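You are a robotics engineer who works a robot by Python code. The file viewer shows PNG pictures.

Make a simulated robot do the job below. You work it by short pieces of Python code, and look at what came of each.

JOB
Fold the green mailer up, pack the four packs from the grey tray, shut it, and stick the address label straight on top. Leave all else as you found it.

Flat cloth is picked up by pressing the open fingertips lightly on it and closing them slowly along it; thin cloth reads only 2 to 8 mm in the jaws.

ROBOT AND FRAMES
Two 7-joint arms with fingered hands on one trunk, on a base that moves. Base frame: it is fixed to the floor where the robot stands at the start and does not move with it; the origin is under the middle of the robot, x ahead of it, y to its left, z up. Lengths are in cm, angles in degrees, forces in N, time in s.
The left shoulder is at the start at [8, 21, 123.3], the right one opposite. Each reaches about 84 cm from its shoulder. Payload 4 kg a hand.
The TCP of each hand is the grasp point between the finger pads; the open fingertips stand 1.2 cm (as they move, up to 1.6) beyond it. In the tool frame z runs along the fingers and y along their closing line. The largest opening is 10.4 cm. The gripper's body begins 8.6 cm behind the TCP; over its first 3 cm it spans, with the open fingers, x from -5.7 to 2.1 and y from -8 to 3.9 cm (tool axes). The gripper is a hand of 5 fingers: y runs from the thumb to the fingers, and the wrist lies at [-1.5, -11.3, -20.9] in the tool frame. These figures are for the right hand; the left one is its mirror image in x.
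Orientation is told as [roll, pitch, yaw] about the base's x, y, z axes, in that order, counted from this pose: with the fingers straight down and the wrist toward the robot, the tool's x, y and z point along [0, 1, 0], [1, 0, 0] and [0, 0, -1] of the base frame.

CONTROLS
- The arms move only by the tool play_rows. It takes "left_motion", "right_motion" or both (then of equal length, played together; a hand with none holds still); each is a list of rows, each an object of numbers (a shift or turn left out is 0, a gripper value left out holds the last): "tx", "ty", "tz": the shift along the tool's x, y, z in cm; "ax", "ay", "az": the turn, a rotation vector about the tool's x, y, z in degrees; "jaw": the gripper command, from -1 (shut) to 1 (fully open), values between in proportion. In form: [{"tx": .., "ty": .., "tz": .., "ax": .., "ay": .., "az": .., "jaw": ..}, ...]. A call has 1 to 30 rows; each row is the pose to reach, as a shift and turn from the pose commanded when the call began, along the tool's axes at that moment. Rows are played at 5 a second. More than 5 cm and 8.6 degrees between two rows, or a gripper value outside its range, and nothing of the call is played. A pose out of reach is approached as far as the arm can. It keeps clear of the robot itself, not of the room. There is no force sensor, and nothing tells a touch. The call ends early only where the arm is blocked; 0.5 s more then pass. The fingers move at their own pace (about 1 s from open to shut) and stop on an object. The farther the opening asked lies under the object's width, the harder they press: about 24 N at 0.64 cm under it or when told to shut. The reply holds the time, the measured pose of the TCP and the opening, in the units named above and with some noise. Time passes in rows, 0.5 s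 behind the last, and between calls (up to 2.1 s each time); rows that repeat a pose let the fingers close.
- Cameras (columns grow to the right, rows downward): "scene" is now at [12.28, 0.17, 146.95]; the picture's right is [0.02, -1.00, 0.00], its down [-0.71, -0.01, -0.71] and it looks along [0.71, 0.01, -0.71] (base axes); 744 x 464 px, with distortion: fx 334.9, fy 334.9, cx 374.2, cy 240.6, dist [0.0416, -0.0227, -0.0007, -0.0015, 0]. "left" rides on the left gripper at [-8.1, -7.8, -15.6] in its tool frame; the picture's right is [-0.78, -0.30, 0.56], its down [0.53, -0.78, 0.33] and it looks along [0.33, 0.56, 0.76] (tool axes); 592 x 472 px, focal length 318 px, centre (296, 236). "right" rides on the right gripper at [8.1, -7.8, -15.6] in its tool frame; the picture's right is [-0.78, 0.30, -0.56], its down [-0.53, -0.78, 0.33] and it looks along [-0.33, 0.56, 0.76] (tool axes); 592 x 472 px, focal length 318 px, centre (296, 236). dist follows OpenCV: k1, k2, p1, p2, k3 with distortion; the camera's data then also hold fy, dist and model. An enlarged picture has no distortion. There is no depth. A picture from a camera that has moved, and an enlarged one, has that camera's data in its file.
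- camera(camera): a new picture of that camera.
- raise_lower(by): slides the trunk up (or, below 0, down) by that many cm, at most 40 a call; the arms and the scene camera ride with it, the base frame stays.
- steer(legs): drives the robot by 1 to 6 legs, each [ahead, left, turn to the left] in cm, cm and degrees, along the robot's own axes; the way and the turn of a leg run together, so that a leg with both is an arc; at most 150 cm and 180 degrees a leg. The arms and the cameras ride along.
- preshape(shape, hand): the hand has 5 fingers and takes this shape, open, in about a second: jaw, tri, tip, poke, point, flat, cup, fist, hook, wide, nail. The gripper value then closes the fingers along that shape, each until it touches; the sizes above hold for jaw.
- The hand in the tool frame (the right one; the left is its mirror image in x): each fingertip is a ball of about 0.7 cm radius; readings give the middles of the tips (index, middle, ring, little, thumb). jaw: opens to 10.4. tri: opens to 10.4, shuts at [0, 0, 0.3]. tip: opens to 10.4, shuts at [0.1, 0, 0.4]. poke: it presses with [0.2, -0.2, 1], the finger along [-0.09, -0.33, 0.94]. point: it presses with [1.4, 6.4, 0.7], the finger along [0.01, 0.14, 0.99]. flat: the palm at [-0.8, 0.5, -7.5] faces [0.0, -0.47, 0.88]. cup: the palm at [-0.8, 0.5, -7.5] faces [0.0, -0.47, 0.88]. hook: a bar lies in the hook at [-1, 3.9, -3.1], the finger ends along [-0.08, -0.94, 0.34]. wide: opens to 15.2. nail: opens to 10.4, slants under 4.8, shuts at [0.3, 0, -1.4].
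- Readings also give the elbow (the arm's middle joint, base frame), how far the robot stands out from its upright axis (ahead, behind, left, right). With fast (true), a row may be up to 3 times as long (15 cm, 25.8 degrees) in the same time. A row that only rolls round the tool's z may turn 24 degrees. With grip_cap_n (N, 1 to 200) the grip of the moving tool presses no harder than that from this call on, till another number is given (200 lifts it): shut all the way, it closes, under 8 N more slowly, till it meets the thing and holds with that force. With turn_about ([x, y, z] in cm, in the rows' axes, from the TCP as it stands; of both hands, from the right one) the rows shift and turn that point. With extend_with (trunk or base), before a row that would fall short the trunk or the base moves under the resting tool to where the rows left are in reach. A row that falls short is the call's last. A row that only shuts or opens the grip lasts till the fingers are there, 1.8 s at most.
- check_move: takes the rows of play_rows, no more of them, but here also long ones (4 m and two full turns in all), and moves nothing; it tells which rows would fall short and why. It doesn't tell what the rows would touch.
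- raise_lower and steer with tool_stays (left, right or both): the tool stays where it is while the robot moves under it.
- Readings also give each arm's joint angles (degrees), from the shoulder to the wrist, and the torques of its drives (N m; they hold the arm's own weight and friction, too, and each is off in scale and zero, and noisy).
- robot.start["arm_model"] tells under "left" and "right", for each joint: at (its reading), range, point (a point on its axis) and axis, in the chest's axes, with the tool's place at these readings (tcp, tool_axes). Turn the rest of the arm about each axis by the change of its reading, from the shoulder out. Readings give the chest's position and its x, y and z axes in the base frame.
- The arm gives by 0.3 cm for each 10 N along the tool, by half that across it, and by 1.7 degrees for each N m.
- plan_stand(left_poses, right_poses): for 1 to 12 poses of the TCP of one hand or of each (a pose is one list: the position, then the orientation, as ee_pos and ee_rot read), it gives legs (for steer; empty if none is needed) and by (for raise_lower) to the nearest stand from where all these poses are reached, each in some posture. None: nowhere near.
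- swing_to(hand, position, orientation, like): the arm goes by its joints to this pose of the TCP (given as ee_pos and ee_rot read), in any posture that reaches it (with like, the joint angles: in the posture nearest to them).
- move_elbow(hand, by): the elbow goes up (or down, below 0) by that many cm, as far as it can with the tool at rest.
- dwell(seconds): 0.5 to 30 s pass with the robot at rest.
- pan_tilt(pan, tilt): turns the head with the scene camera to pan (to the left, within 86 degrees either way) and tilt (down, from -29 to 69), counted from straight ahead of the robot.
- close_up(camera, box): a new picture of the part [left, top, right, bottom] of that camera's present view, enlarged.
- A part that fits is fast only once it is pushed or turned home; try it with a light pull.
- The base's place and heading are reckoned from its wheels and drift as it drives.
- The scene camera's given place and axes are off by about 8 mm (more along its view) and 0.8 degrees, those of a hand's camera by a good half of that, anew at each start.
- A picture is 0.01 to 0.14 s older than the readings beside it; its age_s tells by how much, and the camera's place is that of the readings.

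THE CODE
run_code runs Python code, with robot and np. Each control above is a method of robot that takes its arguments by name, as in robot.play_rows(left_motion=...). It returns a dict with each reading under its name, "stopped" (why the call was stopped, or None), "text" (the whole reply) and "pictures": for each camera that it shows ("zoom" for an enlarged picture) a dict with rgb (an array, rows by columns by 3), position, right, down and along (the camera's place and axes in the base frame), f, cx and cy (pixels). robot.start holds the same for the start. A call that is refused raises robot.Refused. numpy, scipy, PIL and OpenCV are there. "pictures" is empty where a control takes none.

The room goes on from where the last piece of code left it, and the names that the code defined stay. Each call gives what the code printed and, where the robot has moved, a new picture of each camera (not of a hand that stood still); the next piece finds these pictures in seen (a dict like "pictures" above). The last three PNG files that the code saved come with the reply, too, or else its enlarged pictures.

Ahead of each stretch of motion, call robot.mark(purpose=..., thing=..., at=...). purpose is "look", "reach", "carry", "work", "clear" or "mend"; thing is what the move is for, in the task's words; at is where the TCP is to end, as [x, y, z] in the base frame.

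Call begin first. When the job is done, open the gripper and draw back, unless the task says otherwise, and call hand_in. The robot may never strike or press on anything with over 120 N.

Request:
begin()

```text
The code runs in /workdir/runs/start0.
clock: 0.0
left_ee_pos: [57.41, 22.32, 99.38]
left_ee_rot: [0.0, 0.2, 0.0]
left_gripper_width: 10.35
left_shape: jaw
left_fingertips: [[-0.61, 5.73, 0.24], [1.13, 5.96, 0.35], [2.75, 5.99, -0.04], [4.36, 5.71, -1.9], [0.01, -5.92, 0.17]]
left_joint angles: [5.0, 38.7, -0.8, 94.0, 3.1, -95.6, -2.9]
left_joint torques: [0.22, 10.97, 0.38, 4.63, 0.11, 0.87, -0.05]
left_elbow: [25.31, 22.52, 98.63]
right_ee_pos: [46.48, -22.27, 102.93]
right_ee_rot: [0.0, 0.1, -0.1]
right_gripper_width: 10.39
right_shape: jaw
right_fingertips: [[0.56, 5.79, 0.32], [-1.2, 5.92, 0.38], [-2.81, 5.92, 0.04], [-4.22, 5.57, -1.89], [-0.02, -5.86, 0.2]]
right_joint angles: [4.9, 31.8, 1.1, 119.0, 3.3, -113.9, -3.7]
right_joint torques: [-0.55, 9.52, 0.62, 3.04, 0.08, 1.04, 0.01]
right_elbow: [21.99, -22.28, 96.73]
trunk travel left (down, up): [-60.8, 23.2]
robot x, y, heading: [-0.26, 0.12, 0.1]
stands out: [65.0, 27.0, 28.7, 28.5]
chest position: [0.29, -0.07, 123.4]
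chest axes: [[1.0, 0.0, -0.0026], [0.0, 1.0, 0.0], [0.0026, 0.0, 1.0]]
head pan, tilt: [1.1, 44.8]
at 0 s; pictures: scene, right, left
```

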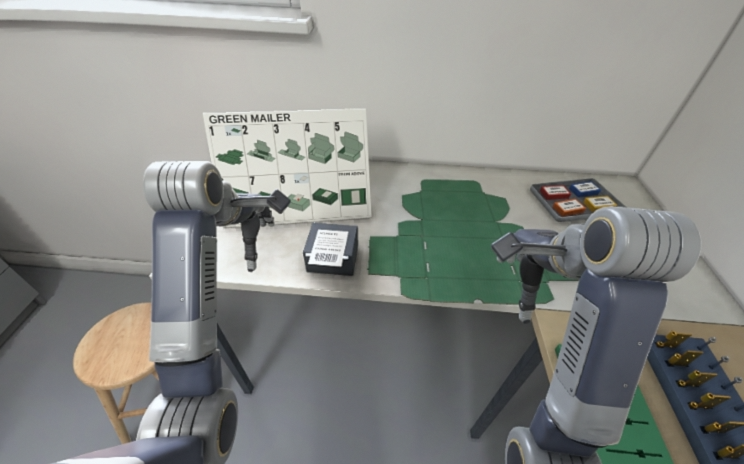

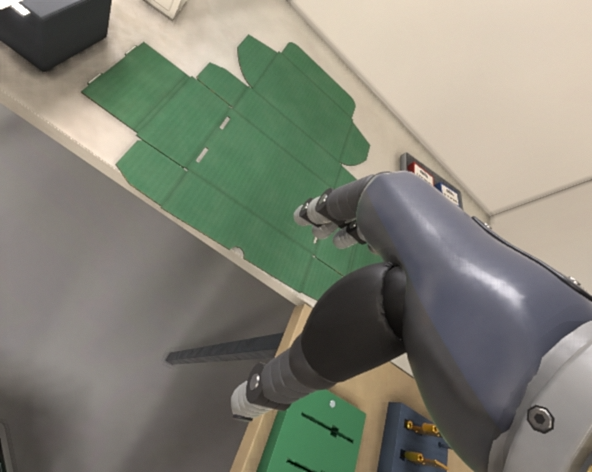

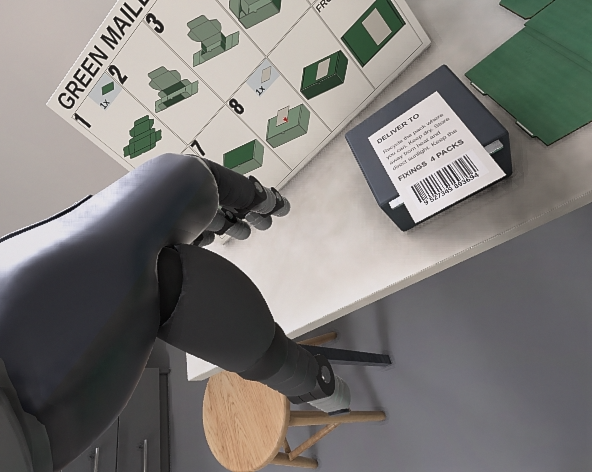

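```python
import numpy as np, cv2
from PIL import Image
print(robot.start.keys())
print(robot.start['arm_model'])
def save(p,name): Image.fromarray(np.asarray(p['rgb']).astype(np.uint8)).save(name)
r=robot.close_up(camera='scene',box=[195,100,385,230]); save(r['pictures']['zoom'],'a.png'); print({k:v for k,v in r['pictures']['zoom'].items() if k!='rgb'}, r['pictures']['zoom']['rgb'].shape)
r=robot.close_up(camera='scene',box=[355,165,575,320]); save(r['pictures']['zoom'],'b.png')
r=robot.close_up(camera='scene',box=[515,165,635,240]); save(r['pictures']['zoom'],'c.png')
print({k:v for k,v in robot.start['pictures']['scene'].items() if k!='rgb'})
```

```text
dict_keys(['stopped', 'text', 'clock', 'left_ee_pos', 'left_ee_rot', 'left_gripper_width', 'left_shape', 'left_fingertips', 'left_joint angles', 'left_joint torques', 'left_elbow', 'right_ee_pos', 'right_ee_rot', 'right_gripper_width', 'right_shape', 'right_fingertips', 'right_joint angles', 'right_joint torques', 'right_elbow', 'trunk travel left (down, up)', 'robot x, y, heading', 'stands out', 'chest position', 'chest axes', 'head pan, tilt', 'pictures', 'arm_model'])
{'left': {'at': [5.02, 38.69, -0.84, 93.98, 3.07, -95.64, -2.86], 'range': [[-107.0, 107.0], [-66.0, 124.0], [-147.0, 147.0], [2.0, 147.0], [-164.0, 164.0], [-115.0, 115.0], [-172.0, 172.0]], 'point': [[7.66, 21.0, 7.03], [7.67, 21.0, 0.03], [13.3, 21.49, -6.98], [24.86, 22.53, -24.59], [30.53, 22.89, -16.6], [45.46, 23.9, -2.73], [49.7, 23.9, -8.31]], 'axis': [[-0.0026, 0.0, 1.0], [0.0874, -0.9962, 0.0002], [-0.6248, -0.0547, 0.7789], [0.076, -0.9971, -0.009], [-0.7319, -0.0496, -0.6796], [0.0397, -0.9988, 0.0302], [-0.6051, 0.0001, 0.7961]], 'slides': [False, False, False, False, False, False, False], 'tcp': [56.9, 22.4, -23.61], 'tool_axes': [[0.0001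, 1.0, 0.0], [1.0, -0.0001, 0.0041], [0.0041, 0.0, -1.0]]}, 'right': {'at': [4.89, 31.82, 1.13, 119.04, 3.34, -113.89, -3.66], 'range': [[-107.0, 107.0], [-66.0, 124.0], [-147.0, 147.0], [2.0, 147.0], [-164.0, 164.0], [-115.0, 115.0], [-172.0, 172.0]], 'point': [[7.66, -21.0, 7.03], [7.67, -21.0, 0.03], [12.42, -21.41, -7.61], [21.81, -22.17, -26.48], [24.69, -22.56, -17.11], [34.51, -23.76, 0.73], [38.75, -23.76, -4.85]], 'axis': [[0.0026, 0.0, -1.0], [-0.0853, -0.9964, -0.0002], [0.5275, -0.0449, -0.8483], [-0.102, -0.9947, -0.0107], [0.4813, -0.0588, 0.8746], [-0.0511, -0.9979, -0.039], [0.6051, 0.0001, -0.7961]], 'slides': [False, False, False, False, False, False, False], 'tcp': [45.95, -22.26, -20.15], 'tool_axes': [[0.0002, 1.0, 0.0003], [1.0, -0.0002, 0.0042], [0.0042, 0.0003, -1.0]]}}
{'position': array([ 12.28,   0.17, 146.95]), 'right': array([ 0.0193, -0.9998,  0.    ]), 'down': array([-0.707 , -0.0136, -0.7071]), 'along': array([ 0.707 ,  0.0137, -0.7071]), 'f': 1198.0, 'cx': 669.3, 'cy': 499.1, 'age_s': 0.031} (462, 744, 3)
{'position': array([ 12.28,   0.17, 146.95]), 'right': array([ 0.0193, -0.9998,  0.    ]), 'down': array([-0.707 , -0.0136, -0.7071]), 'along': array([ 0.707 ,  0.0137, -0.7071]), 'f': 334.9, 'cx': 374.2, 'cy': 240.6, 'fy': 334.9, 'dist': array([ 0.0416, -0.0227, -0.0007, -0.0015,  0.    ]), 'model': 'radial', 'age_s': 0.031}
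at 0 s; pictures: a.png, b.png, c.png
```

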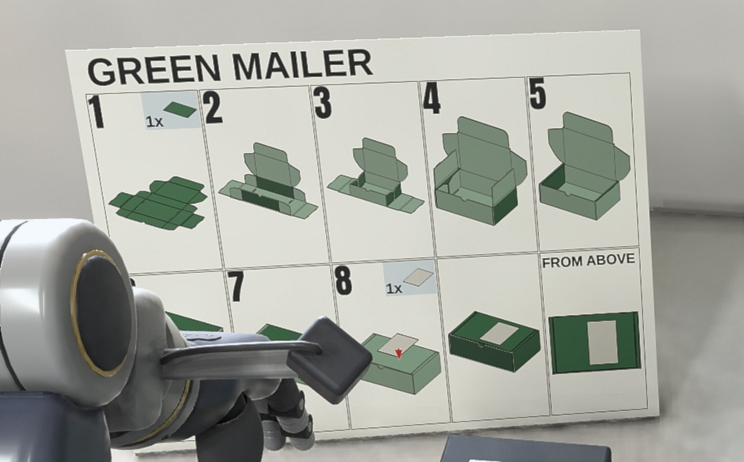

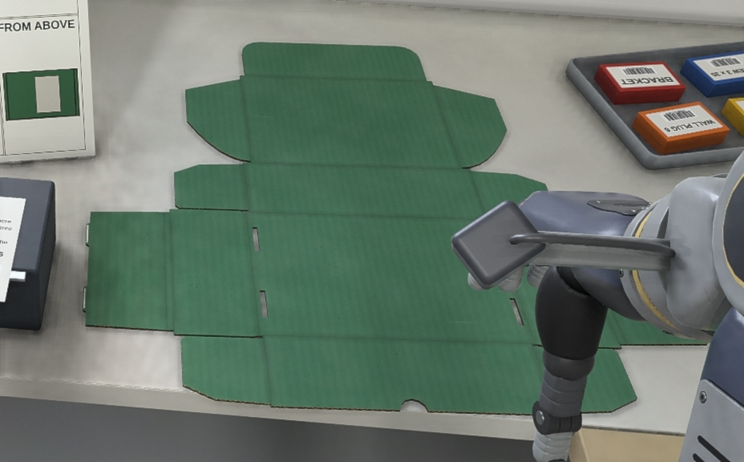

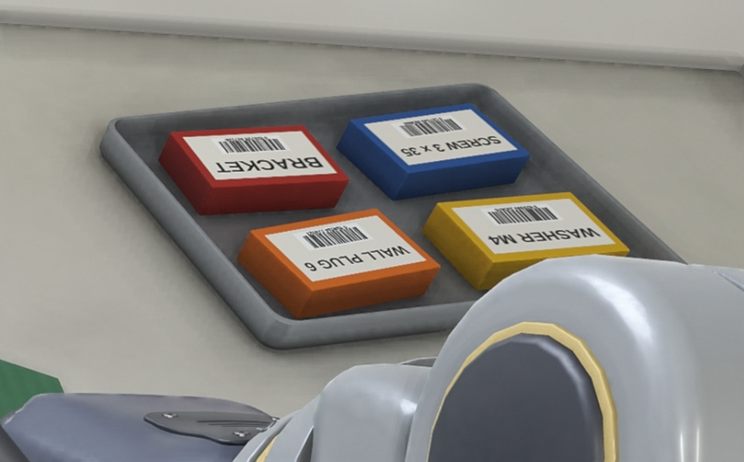

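```python
r=robot.close_up(camera='scene',box=[240,120,310,175]); save(r['pictures']['zoom'],'a.png')
r=robot.close_up(camera='scene',box=[295,120,370,175]); save(r['pictures']['zoom'],'b.png')
r=robot.close_up(camera='left',box=[100,0,430,210]); save(r['pictures']['zoom'],'c.png')
```

```text
at 0 s; pictures: a.png, b.png, c.png
```

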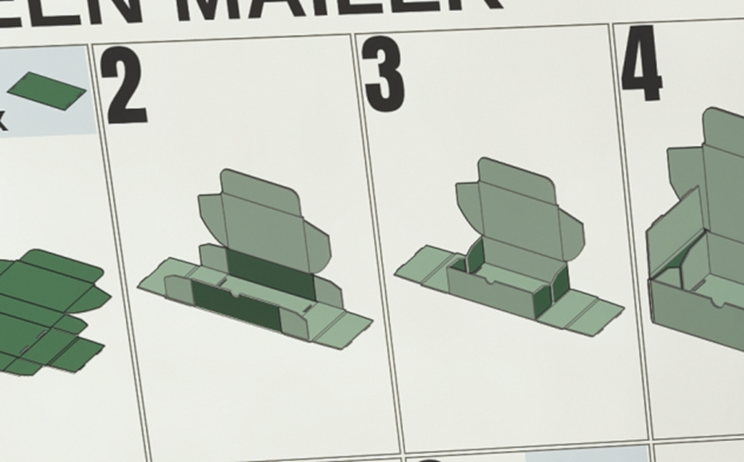

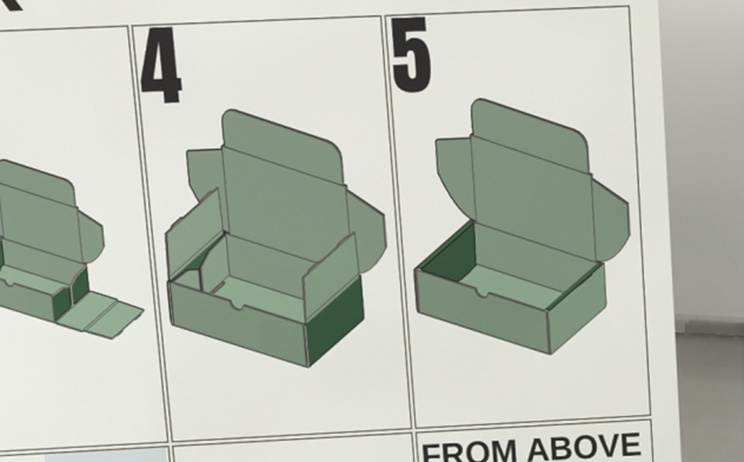

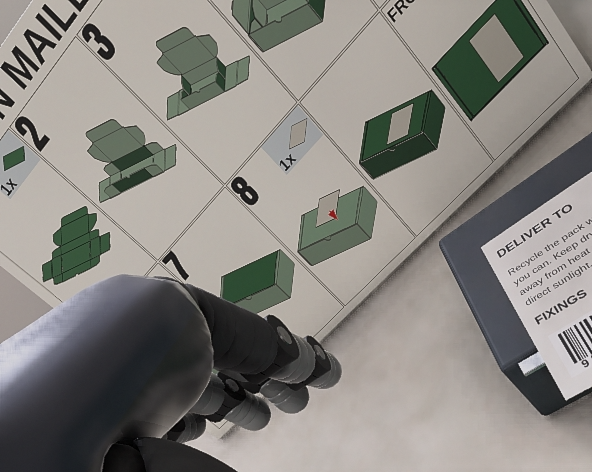

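```python
r=robot.close_up(camera='left',box=[250,0,420,160]); save(r['pictures']['zoom'],'a.png')
r=robot.close_up(camera='left',box=[330,50,550,240]); save(r['pictures']['zoom'],'b.png')
r=robot.close_up(camera='scene',box=[285,210,385,285]); save(r['pictures']['zoom'],'c.png')
```

```text
at 0 s; pictures: a.png, b.png, c.png
```

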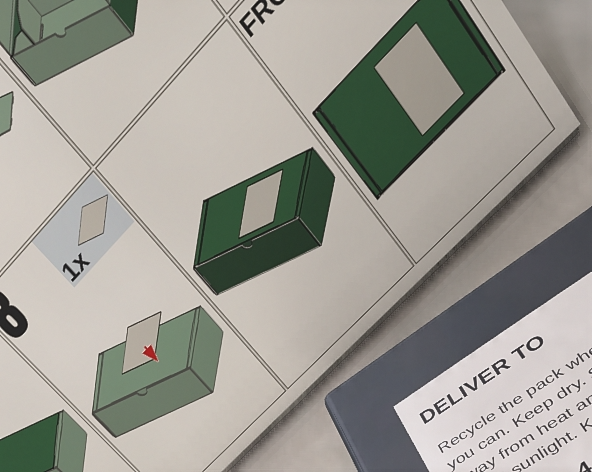

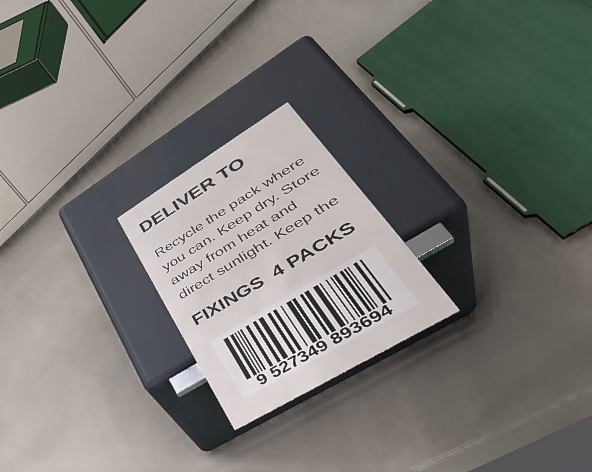

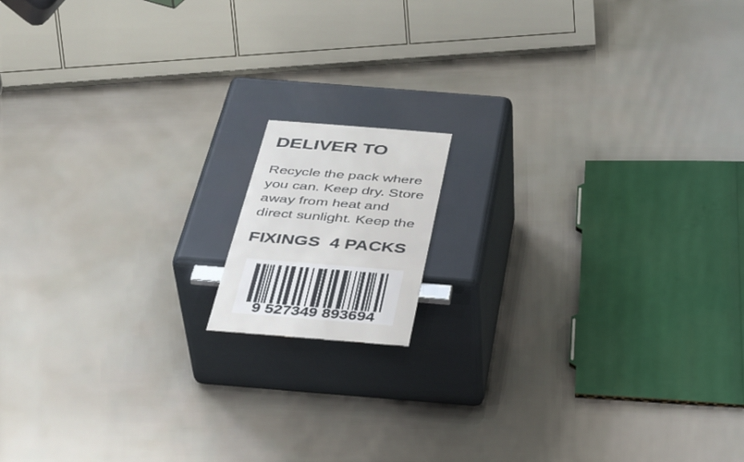

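```python
def ray(p,u,v):
    if 'dist' in p and p.get('dist') is not None:
        K=np.array([[p['f'],0,p['cx']],[0,p.get('fy',p['f']),p['cy']],[0,0,1]])
        xy=cv2.undistortPoints(np.array([[[u,v]]],float),K,np.array(p['dist'],float))[0,0]
    else: xy=np.array([(u-p['cx'])/p['f'],(v-p['cy'])/p['f']])
    d=xy[0]*np.array(p['right'])+xy[1]*np.array(p['down'])+np.array(p['along'])
    return np.array(p['position'],float),d/np.linalg.norm(d)
def onz(p,u,v,z):
    o,d=ray(p,u,v); return o+d*(z-o[2])/d[2]
def tri(*obs):
    A=np.zeros((3,3));b=np.zeros(3);L=[]
    for p,u,v in obs:
        o,d=ray(p,u,v);M=np.eye(3)-np.outer(d,d);A+=M;b+=M@o;L.append((o,M))
    x=np.linalg.solve(A,b);return x,[round(float(np.linalg.norm(M@(x-o))),2) for o,M in L]
def proj(p,X):
    X=np.atleast_2d(X)-np.array(p['position'])
    c=np.stack([X@np.array(p['right']),X@np.array(p['down']),X@np.array(p['along'])],1)
    K=np.array([[p['f'],0,p['cx']],[0,p.get('fy',p['f']),p['cy']],[0,0,1]])
    d=np.array(p['dist'],float) if p.get('dist') is not None else np.zeros(5)
    return cv2.projectPoints(c.reshape(-1,1,3),np.zeros(3),np.zeros(3),K,d)[0].reshape(-1,2)
def zoom(cam,box,name=None):
    p=robot.close_up(camera=cam,box=box)['pictures']['zoom']
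    if name: save(p,name)
    return p
np.set_printoptions(precision=2,suppress=True,linewidth=150)
zr1=zoom('right',[70,20,390,275],'a.png')
zr2=zoom('right',[110,130,330,305],'b.png')
zs1=zoom('scene',[360,210,500,310],'c.png')
S0=robot.start['pictures']
```

```text
at 0 s; pictures: a.png, b.png, c.png
```

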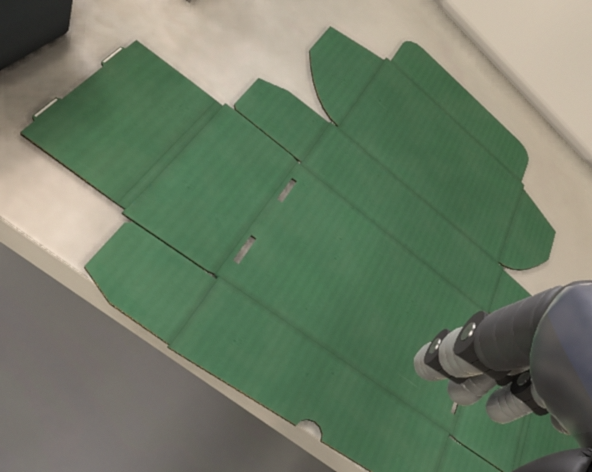

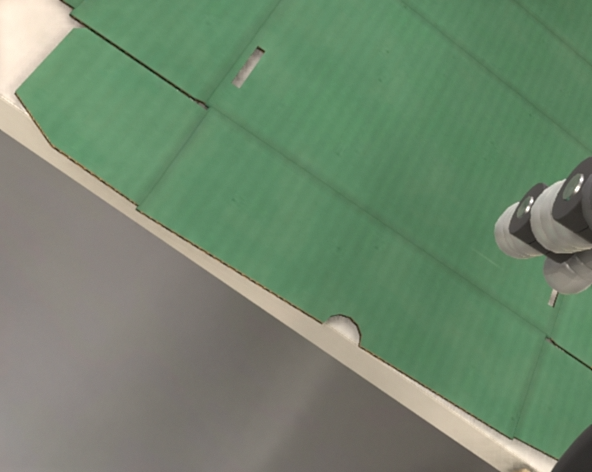

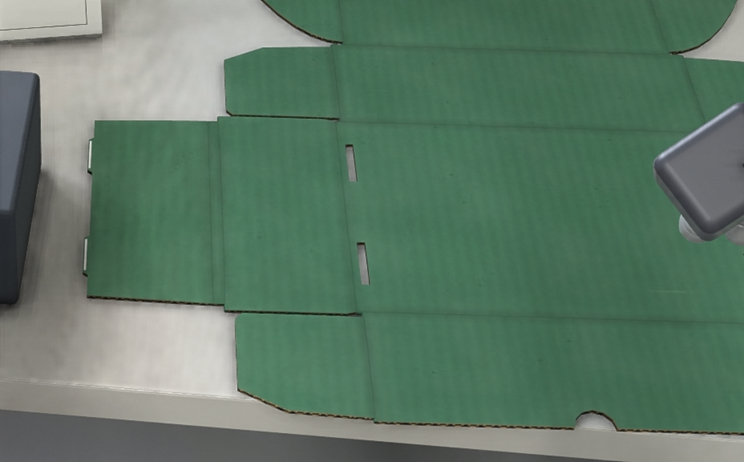

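```python
pairs={'inner far corner':((95,121),(137,41)),'inner near corner':((87,297),(21,133)),'outer near':((225,311),(123,212)),'outer far':((218,117),(226,104)),
'base near-left':((362,314),(217,276)),'base far-left':((339,120),(300,162)),'slot1':((351,162),(287,190)),'slot2':((363,263),(245,249)),'front corner':((375,421),(168,346)),'lid left':((343,44),(335,125)),'ear':((238,390),(85,268))}
for k,(a,b) in pairs.items():
    print(k,*tri((zs1,*a),(zr1,*b)))
zl=zoom('left',[330,50,550,240]); zs2=zoom('scene',[285,210,385,285])
for k,(a,b) in {'lab tl':((268,120),(118,217)),'lab tr':((452,133),(289,102)),'lab br':((409,347),(460,311)),'lab bl':((206,330),(234,430)),'inner far':((586,161),(357,62)),'inner near':((575,396),(563,236))}.items():
    print(k,*tri((zs2,*a),(zl,*b)))
```

```text
inner far corner [80.4   2.75 80.13] [0.31, 0.31]
inner near corner [66.49  2.72 80.18] [0.26, 0.26]
outer near [65.67 -4.87 80.29] [0.18, 0.18]
outer far [81.1  -4.85 80.03] [0.24, 0.24]
base near-left [ 65.19 -12.25  80.88] [0.13, 0.13]
base far-left [ 80.65 -12.25  80.43] [0.19, 0.19]
slot1 [ 77.12 -12.7   80.31] [0.22, 0.22]
slot2 [ 69.09 -12.7   80.49] [0.18, 0.18]
front corner [ 58.37 -12.33  80.71] [0.14, 0.14]
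lid left [ 86.79 -12.88  81.17] [0.26, 0.26]
ear [60.41 -5.44 80.21] [0.24, 0.24]
lab tl [68.51 14.06 94.34] [0.21, 0.21]
lab tr [70.24  7.47 92.06] [0.12, 0.12]
lab br [60.8   8.15 90.71] [0.44, 0.44]
lab bl [61.09 15.23 91.13] [0.59, 0.59]
inner far [76.18  2.51 84.91] [0.16, 0.16]
inner near [64.45  2.39 83.76] [0.51, 0.51]
at 0 s; pictures: 014_zoom.png, 015_zoom.png
```

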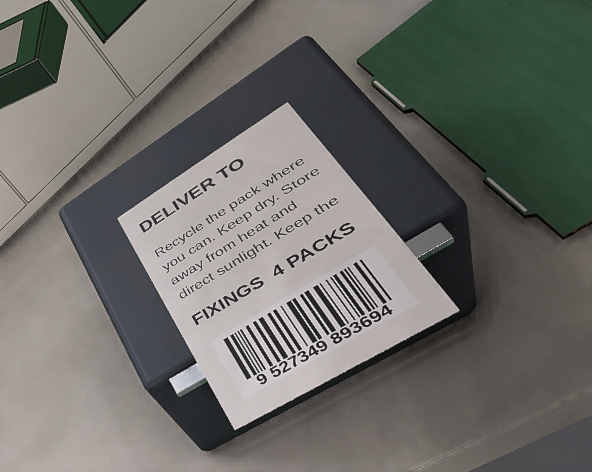

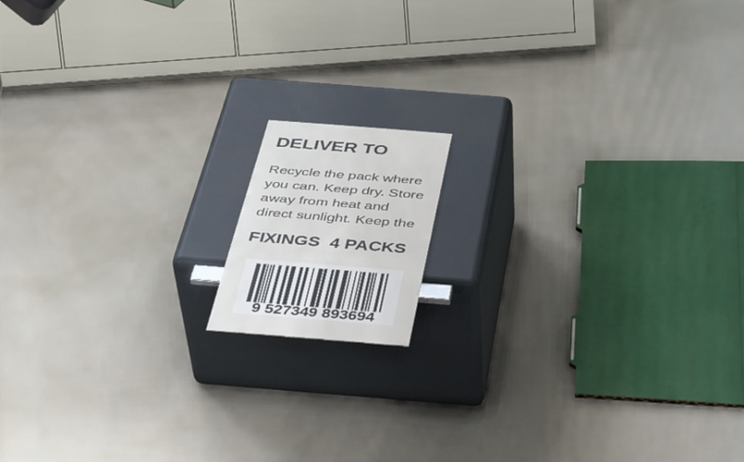

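```python
print(zl['position'],zr1['position'])
print(tri((zl,357,62),(zr1,137,41)),tri((zl,563,236),(zr1,21,133)))
print(tri((zl,357,62),(zr1,137,41),(zs2,586,161)),tri((zl,563,236),(zr1,21,133),(zs2,575,396)))
zl2=zoom('left',[440,0,592,160],'a.png')
zr3=zoom('right',[0,0,240,190],'b.png')
```

```text
[ 49.64  14.22 114.97] [ 38.78 -14.12 118.44]
(array([77.95,  1.68, 82.54]), [0.41, 0.41]) (array([65.15,  1.65, 82.35]), [0.44, 0.44])
(array([77.94,  2.01, 82.7 ]), [0.47, 0.59, 0.64]) (array([65.11,  2.02, 82.37]), [0.64, 0.48, 0.67])
at 0 s; pictures: a.png, b.png
```

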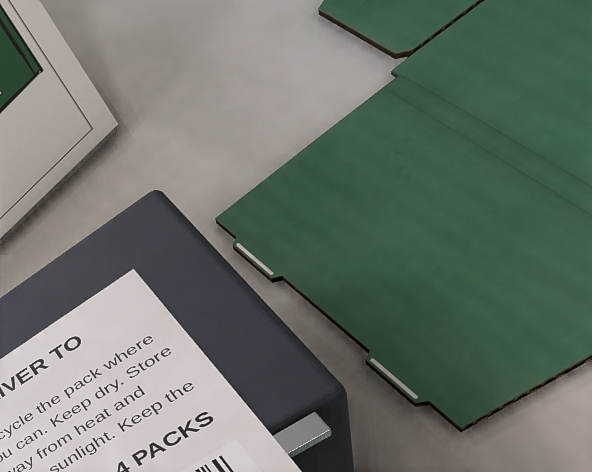

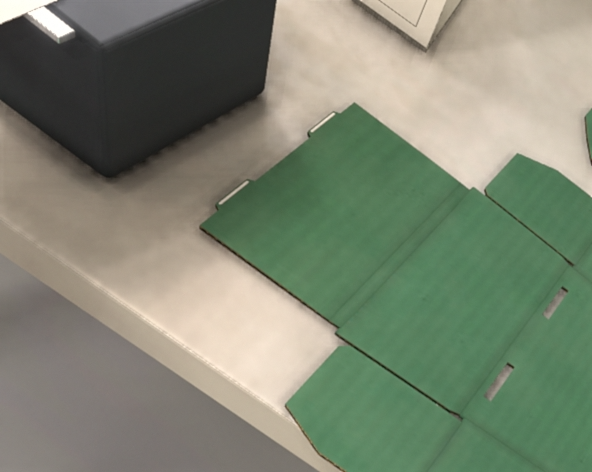

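```python
from scipy.spatial.transform import Rotation as Rot
R0=np.array([[0,1,0],[1,0,0],[0,0,-1]],float).T
def rpy2R(r): return Rot.from_euler('xyz',r,degrees=True).as_matrix()@R0
def R2rpy(R): return Rot.from_matrix(R@R0.T).as_euler('xyz',degrees=True)
def tips(r,h):
    R=rpy2R(r[h+'_ee_rot']); return np.array(r[h+'_ee_pos'])+np.array(r[h+'_fingertips'])@R.T
def draw(p,pts,name,col=(255,0,0),rad=None,lines=None):
    im=np.ascontiguousarray(np.asarray(p['rgb']).astype(np.uint8)).copy()
    for X in pts:
        u,v=proj(p,X)[0]
        rr=3 if rad is None else int(rad*p['f']/np.dot(np.array(X)-p['position'],p['along']))
        cv2.circle(im,(int(round(u)),int(round(v))),rr,col,1,cv2.LINE_AA)
    Image.fromarray(im).save(name)
st=robot.start
zf1=zoom('right',[210,340,330,440]); draw(zf1,tips(st,'right'),'a.png',rad=0.7)
zf2=zoom('right',[280,170,400,270]); draw(zf2,tips(st,'right'),'b.png',rad=0.7)
zf3=zoom('scene',[485,225,605,330]); draw(zf3,tips(st,'right'),'c.png',rad=0.7)
```

```text
at 0 s; pictures: a.png, b.png, c.png
```

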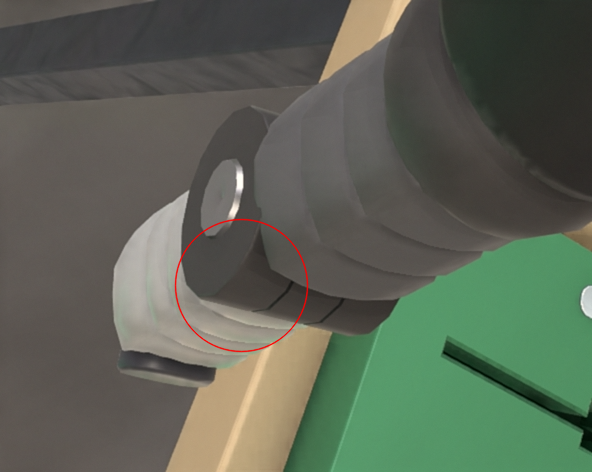

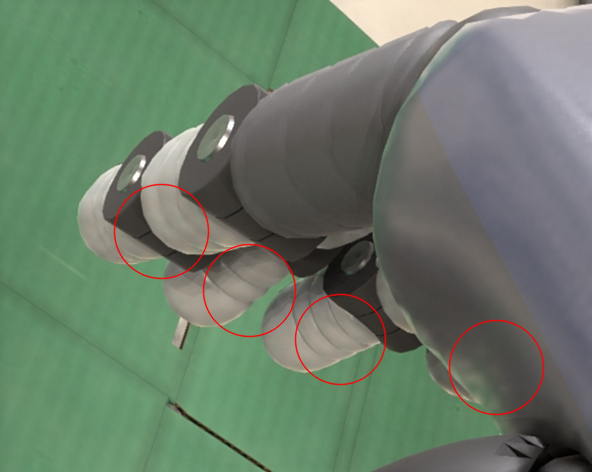

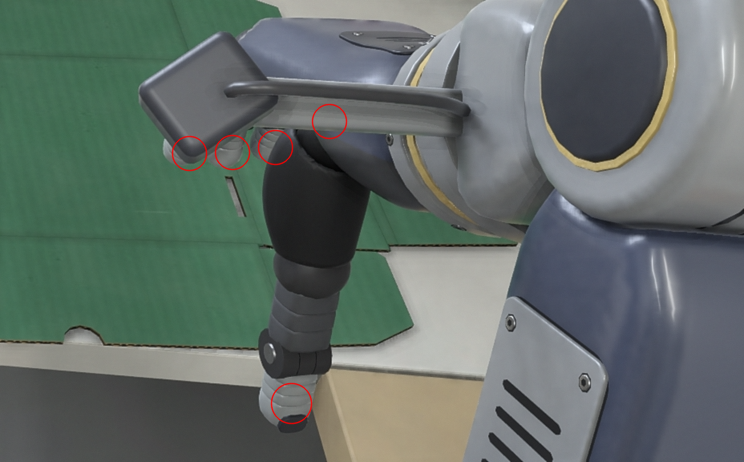

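```python
zf4=zoom('left',[270,340,390,440]); draw(zf4,tips(st,'left'),'a.png',rad=0.7)
zf5=zoom('left',[190,160,310,260]); draw(zf5,tips(st,'left'),'b.png',rad=0.7)
zf6=zoom('scene',[190,175,320,280]); draw(zf6,tips(st,'left'),'c.png',rad=0.7)
```

```text
at 0 s; pictures: a.png, b.png, c.png
```

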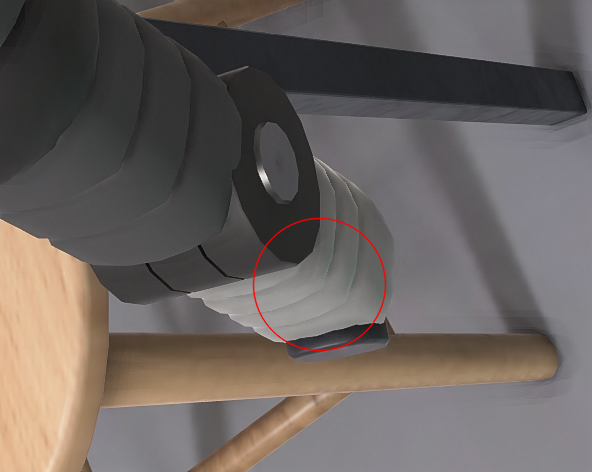

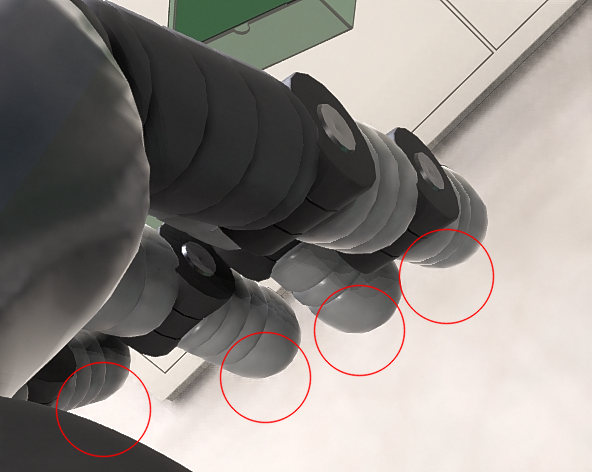

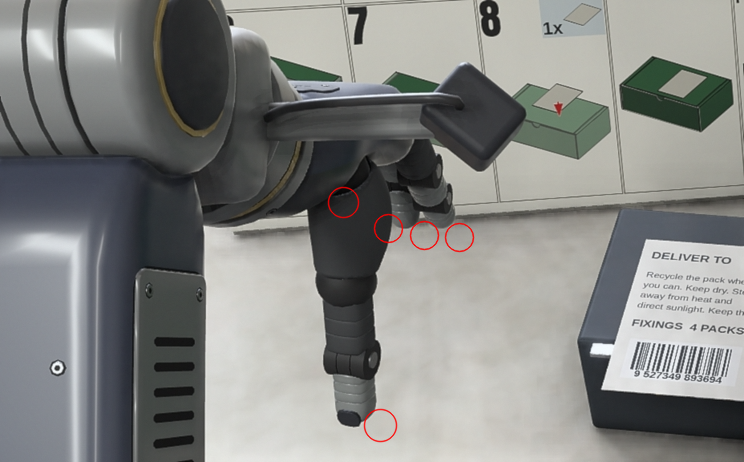

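```python
from scipy.optimize import least_squares
CAL={'scene':np.zeros(6),'left':np.zeros(6),'right':np.zeros(6)}
def corr(p,cam,c=None):
    c=CAL[cam] if c is None else c
    M=np.array([p['right'],p['down'],p['along']],float).T
    U,_,Vt=np.linalg.svd(M);M=U@Vt
    M2=M@Rot.from_rotvec(np.radians(c[3:])).as_matrix()
    q=dict(p);q['position']=np.array(p['position'])+M@c[:3];q['right'],q['down'],q['along']=M2.T
    return q
OBS=[] # cam,pic,u,v,id(or xyz),sigma(px)
for k,(a,b) in pairs.items():
    OBS+=[('scene',zs1,*a,k,1.5),('right',zr1,*b,k,1.2)]
OBS+=[('left',zl2,217,219,'inner far corner',1.5),('left',zl2,462,427,'inner near corner',1.5),('left',zl2,391,72,'outer far',1.5),
 ('right',zr3,354,102,'inner far corner',1.5),('right',zr3,200,227,'inner near corner',1.5),('right',zr3,336,333,'outer near',1.5),('right',zr3,472,187,'outer far',1.5),
 ('scene',zs2,586,161,'inner far corner',1.5),('scene',zs2,575,394,'inner near corner',1.5)]
for k,(a,b) in {'lab tl':((268,120),(118,217)),'lab tr':((452,133),(289,102)),'lab br':((409,347),(460,311)),'lab bl':((206,330),(234,430))}.items():
    OBS+=[('scene',zs2,*a,k,1.5),('left',zl,*b,k,1.5)]
tr=tips(st,'right');tl=tips(st,'left')
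OBS+=[('right',zf1,180,288,tr[4],10),('right',zf2,125,215,tr[0],8),('right',zf2,209,283,tr[1],8),('right',zf2,306,328,tr[2],8),
('left',zf4,328,262,tl[4],10),('left',zf5,440,220,tl[0],8),('left',zf5,356,287,tl[1],8),('left',zf5,254,332,tl[2],8),('left',zf5,83,365,tl[3],8),
('scene',zf3,281,404,tr[4],4),('scene',zf3,183,148,tr[0],4),('scene',zf3,226,150,tr[1],4),('scene',zf6,357,408,tl[4],4),('scene',zf6,438,213,tl[0],4),('scene',zf6,403,213,tl[1],4)]
def bundle(OBS,groups,verbose=True):
    ids=sorted({o[4] for o in OBS if isinstance(o[4],str)})
    X0={}
    for i in ids:
        ob=[(corr(o[1],o[0]),o[2],o[3]) for o in OBS if isinstance(o[4],str) and o[4]==i]
        X0[i]=tri(*ob)[0] if len(ob)>1 else onz(*ob[0],82)
    cams=['scene','left','right']
    x0=np.concatenate([CAL[c] for c in cams]+[X0[i] for i in ids])
    def res(x):
        C={c:x[6*j:6*j+6] for j,c in enumerate(cams)};P={i:x[18+3*j:21+3*j] for j,i in enumerate(ids)}
        r=[];cache={}
        for cam,p,u,v,i,s in OBS:
            if id(p) not in cache: cache[id(p)]=corr(p,cam,C[cam])
            r+=list((proj(cache[id(p)],P[i] if isinstance(i,str) else i)[0]-[u,v])/s)
        r+=list(C['scene']/[.5,.5,.8,.5,.5,.5])+list(C['left']/[.3,.3,.45,.3,.3,.3])+list(C['right']/[.3,.3,.45,.3,.3,.3])
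        for g in groups:
            zs=np.array([P[i][2] for i in g if i in P]); r+=list((zs-zs.mean())/0.05)
        return np.array(r)
    s=least_squares(res,x0,loss='soft_l1',f_scale=2)
    for j,c in enumerate(cams): CAL[c]=s.x[6*j:6*j+6]
    P={i:s.x[18+3*j:21+3*j] for j,i in enumerate(ids)}
    if verbose:
        print(CAL,'rms',np.sqrt(np.mean(s.fun**2)))
        cov=np.linalg.inv(s.jac.T@s.jac);sd=np.sqrt(np.diag(cov))
        for j,i in enumerate(ids): print(i,P[i],sd[18+3*j:21+3*j])
        for j,o in enumerate(OBS):
            if np.abs(s.fun[2*j:2*j+2]).max()>2: print('out',o[0],o[4],s.fun[2*j:2*j+2])
    return P
P=bundle(OBS,[list(pairs.keys())])
```

```text
{'scene': array([ 0.12,  0.36,  1.04, -0.18,  0.43, -0.95]), 'left': array([ 0.08,  0.52,  0.86, -0.38, -0.21, -0.01]), 'right': array([ 0.54,  0.03,  0.22, -0.35,  0.03, -0.11])} rms 0.5229852409104936
base far-left [ 80.37 -12.95  80.38] [0.33 0.14 0.31]
base near-left [ 65.41 -13.    80.38] [0.23 0.12 0.31]
ear [60.15 -6.25 80.37] [0.2  0.09 0.31]
front corner [ 58.49 -13.09  80.38] [0.19 0.11 0.31]
inner far corner [79.6   1.83 80.39] [0.3  0.1  0.31]
inner near corner [66.08  1.8  80.37] [0.21 0.09 0.3 ]
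lab bl [62.87 15.52 87.4 ] [0.22 0.1  0.34]
lab br [62.33  7.89 87.39] [0.18 0.08 0.27]
lab tl [73.76 14.69 87.97] [0.47 0.11 0.49]
lab tr [73.46  7.17 87.76] [0.31 0.09 0.32]
lid left [ 87.31 -13.63  80.38] [0.38 0.16 0.31]
outer far [80.32 -5.61 80.37] [0.31 0.12 0.31]
outer near [65.38 -5.67 80.37] [0.22 0.09 0.31]
slot1 [ 76.79 -13.4   80.38] [0.31 0.14 0.31]
slot2 [ 69.   -13.43  80.38] [0.26 0.13 0.31]
at 0 s; pictures: none, as the robot has not moved
```

```python
def ortho(p,cam,z,xr,yr,s,name=None,grid=5):
    q=corr(p,cam)
    xs=np.arange(xr[1],xr[0],-1/s);ys=np.arange(yr[1],yr[0],-1/s)
    X,Y=np.meshgrid(xs,ys,indexing='ij')
    pts=np.stack([X.ravel(),Y.ravel(),np.full(X.size,z)],1)
    uv=proj(q,pts).reshape(X.shape+(2,)).astype(np.float32)
    im=cv2.remap(np.asarray(p['rgb']).astype(np.uint8),uv[...,0],uv[...,1],cv2.INTER_CUBIC)
    if grid:
        ov=im.copy()
        for x in np.arange(np.ceil(xr[0]/grid)*grid,xr[1],grid):
            r=int(round((xr[1]-x)*s));cv2.line(ov,(0,r),(im.shape[1],r),(255,255,0),1);cv2.putText(im,'%g'%x,(2,r-2),0,0.4,(255,0,0),1);cv2.putText(ov,'%g'%x,(2,r-2),0,0.4,(255,0,0),1)
        for y in np.arange(np.ceil(yr[0]/grid)*grid,yr[1],grid):
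            c=int(round((yr[1]-y)*s));cv2.line(ov,(c,0),(c,im.shape[0]),(255,255,0),1);cv2.putText(im,'%g'%y,(c+2,12),0,0.4,(255,0,0),1);cv2.putText(ov,'%g'%y,(c+2,12),0,0.4,(255,0,0),1)
        im=cv2.addWeighted(im,0.75,ov,0.25,0)
    if name: Image.fromarray(im).save(name)
    return im
zA=zoom('scene',[355,165,575,320])
ortho(zA,'scene',80.4,(52,112),(-58,8),16,'a.png')
ortho(S0['scene'],'scene',80.4,(10,130),(-110,70),6,'b.png',grid=10)
zB=zoom('right',[70,20,400,340])
ortho(zB,'right',80.4,(52,112),(-58,8),16,'c.png');
```

```text
at 0 s; pictures: a.png, b.png, c.png
```

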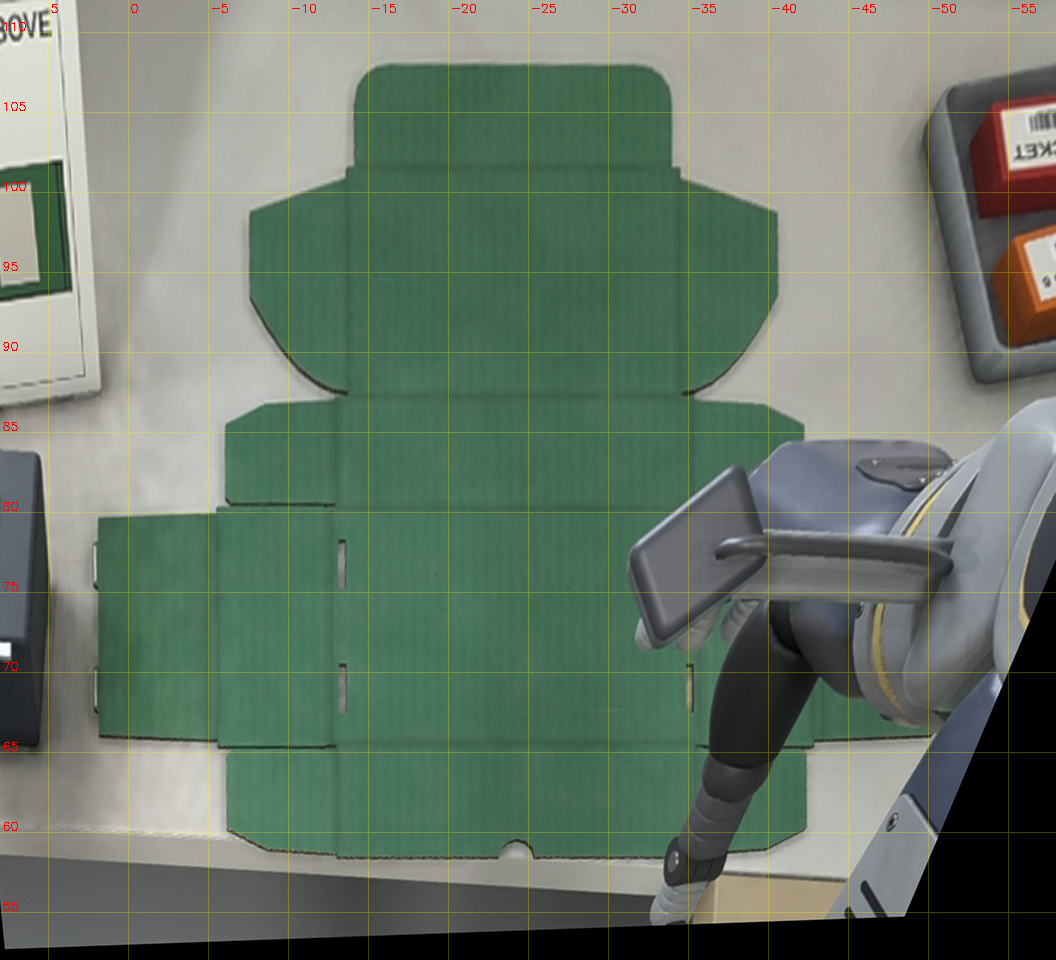

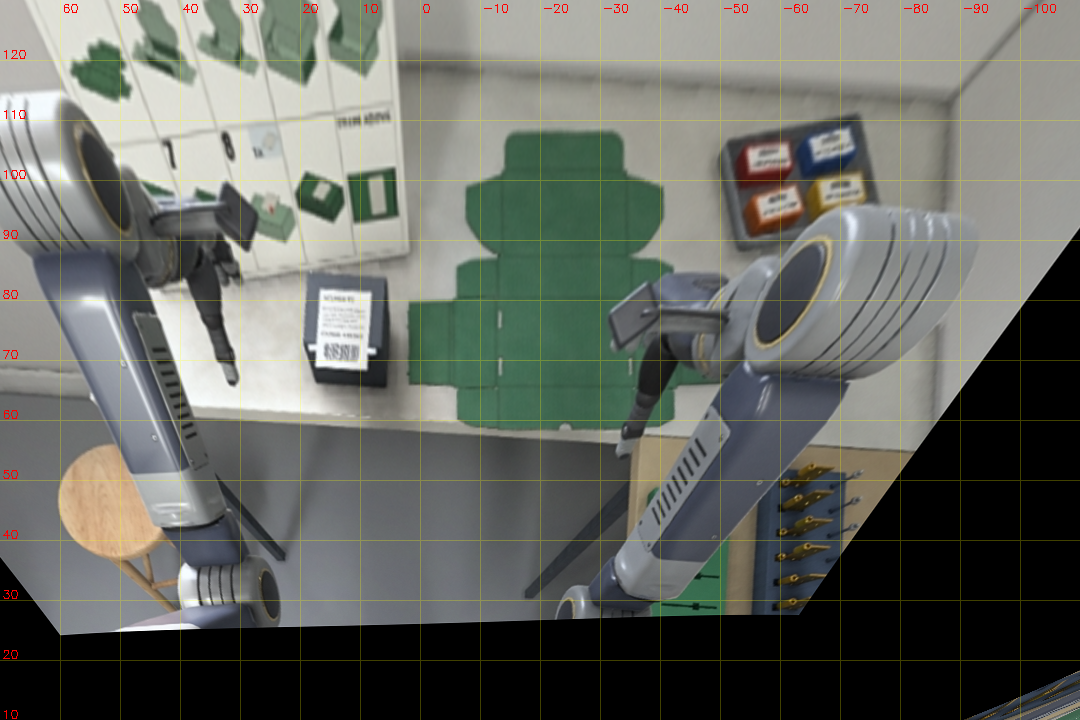

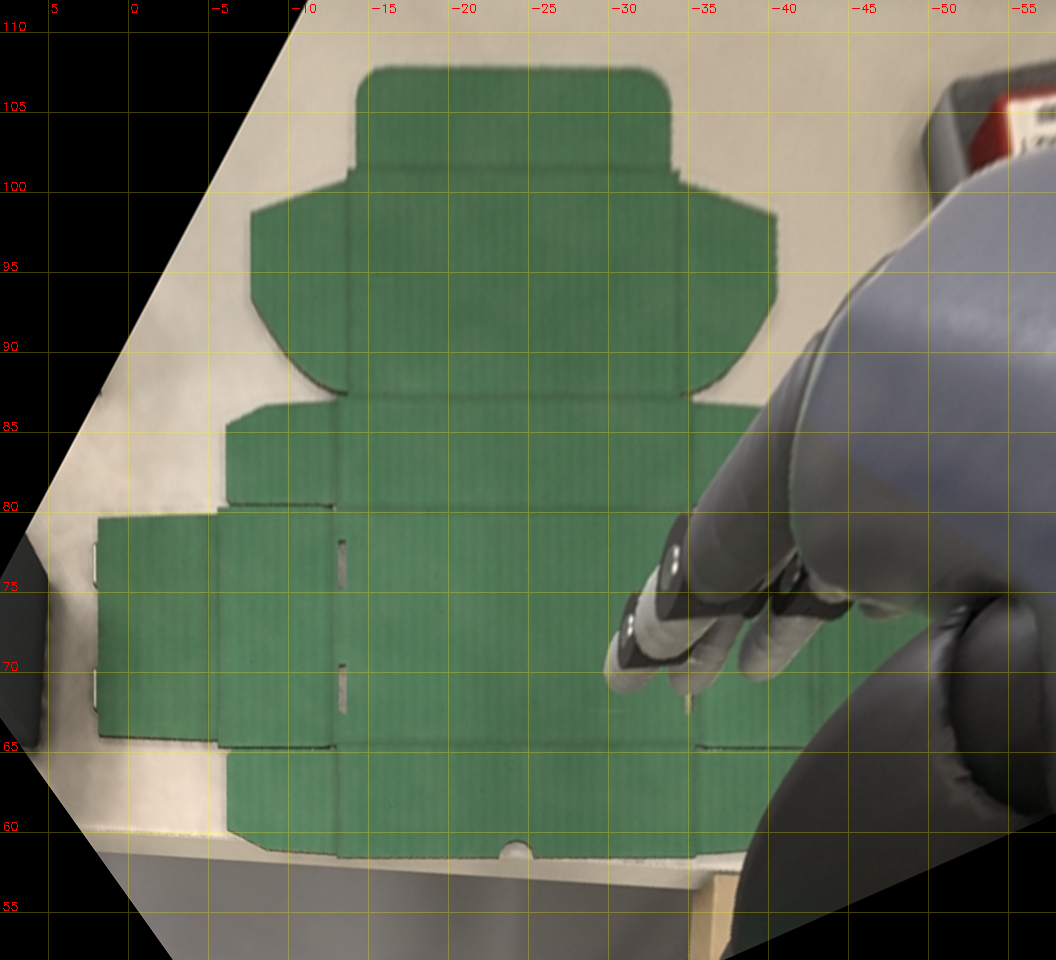

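```python
sc=corr(S0['scene'],'scene')
print('right leg foot',onz(sc,474,437,0),'left leg foot',onz(sc,248,393,0))
print('stool', onz(sc,110,350,60), onz(sc,110,350,45))
rc=corr(S0['right'],'right')
print('foot',tri((sc,474,435),(rc,168,358)))
print('side table corner',tri((sc,535,310),(rc,309,306)))
print('green board corner',tri((sc,556,347),(rc,322,392)))
zt=zoom('scene',[515,165,635,240]); 
ortho(zt,'scene',83,(82,112),(-80,-44),25,'a.png',grid=2)
zq=zoom('scene',[440,290,744,464],'b.png')
print(robot.plan_stand(left_poses=[[72,-30,83,0,0,-45],[72,2,82,0,0,-90],[95,-7,82,0,0,-60]],right_poses=[[100,-66,83,0,-20,-20],[72,-50,82,0,0,90],[60,-20,82,0,0,30]])['text'])
```

```text
right leg foot [ 52.31 -40.15   0.  ] left leg foot [65.98 51.52  0.  ]
stool [54.24 69.7  60.  ] [61.48 81.85 45.  ]
foot (array([ 52.47, -39.18,   2.47]), [0.44, 0.44])
side table corner (array([ 57.36, -37.37,  80.14]), [0.3, 0.3])
green board corner (array([ 44.69, -35.27,  88.75]), [1.66, 1.66])
legs: [[60.0, -7.5, 0.0]]
by: 0.0
at 0 s; pictures: scene, a.png, b.png
```

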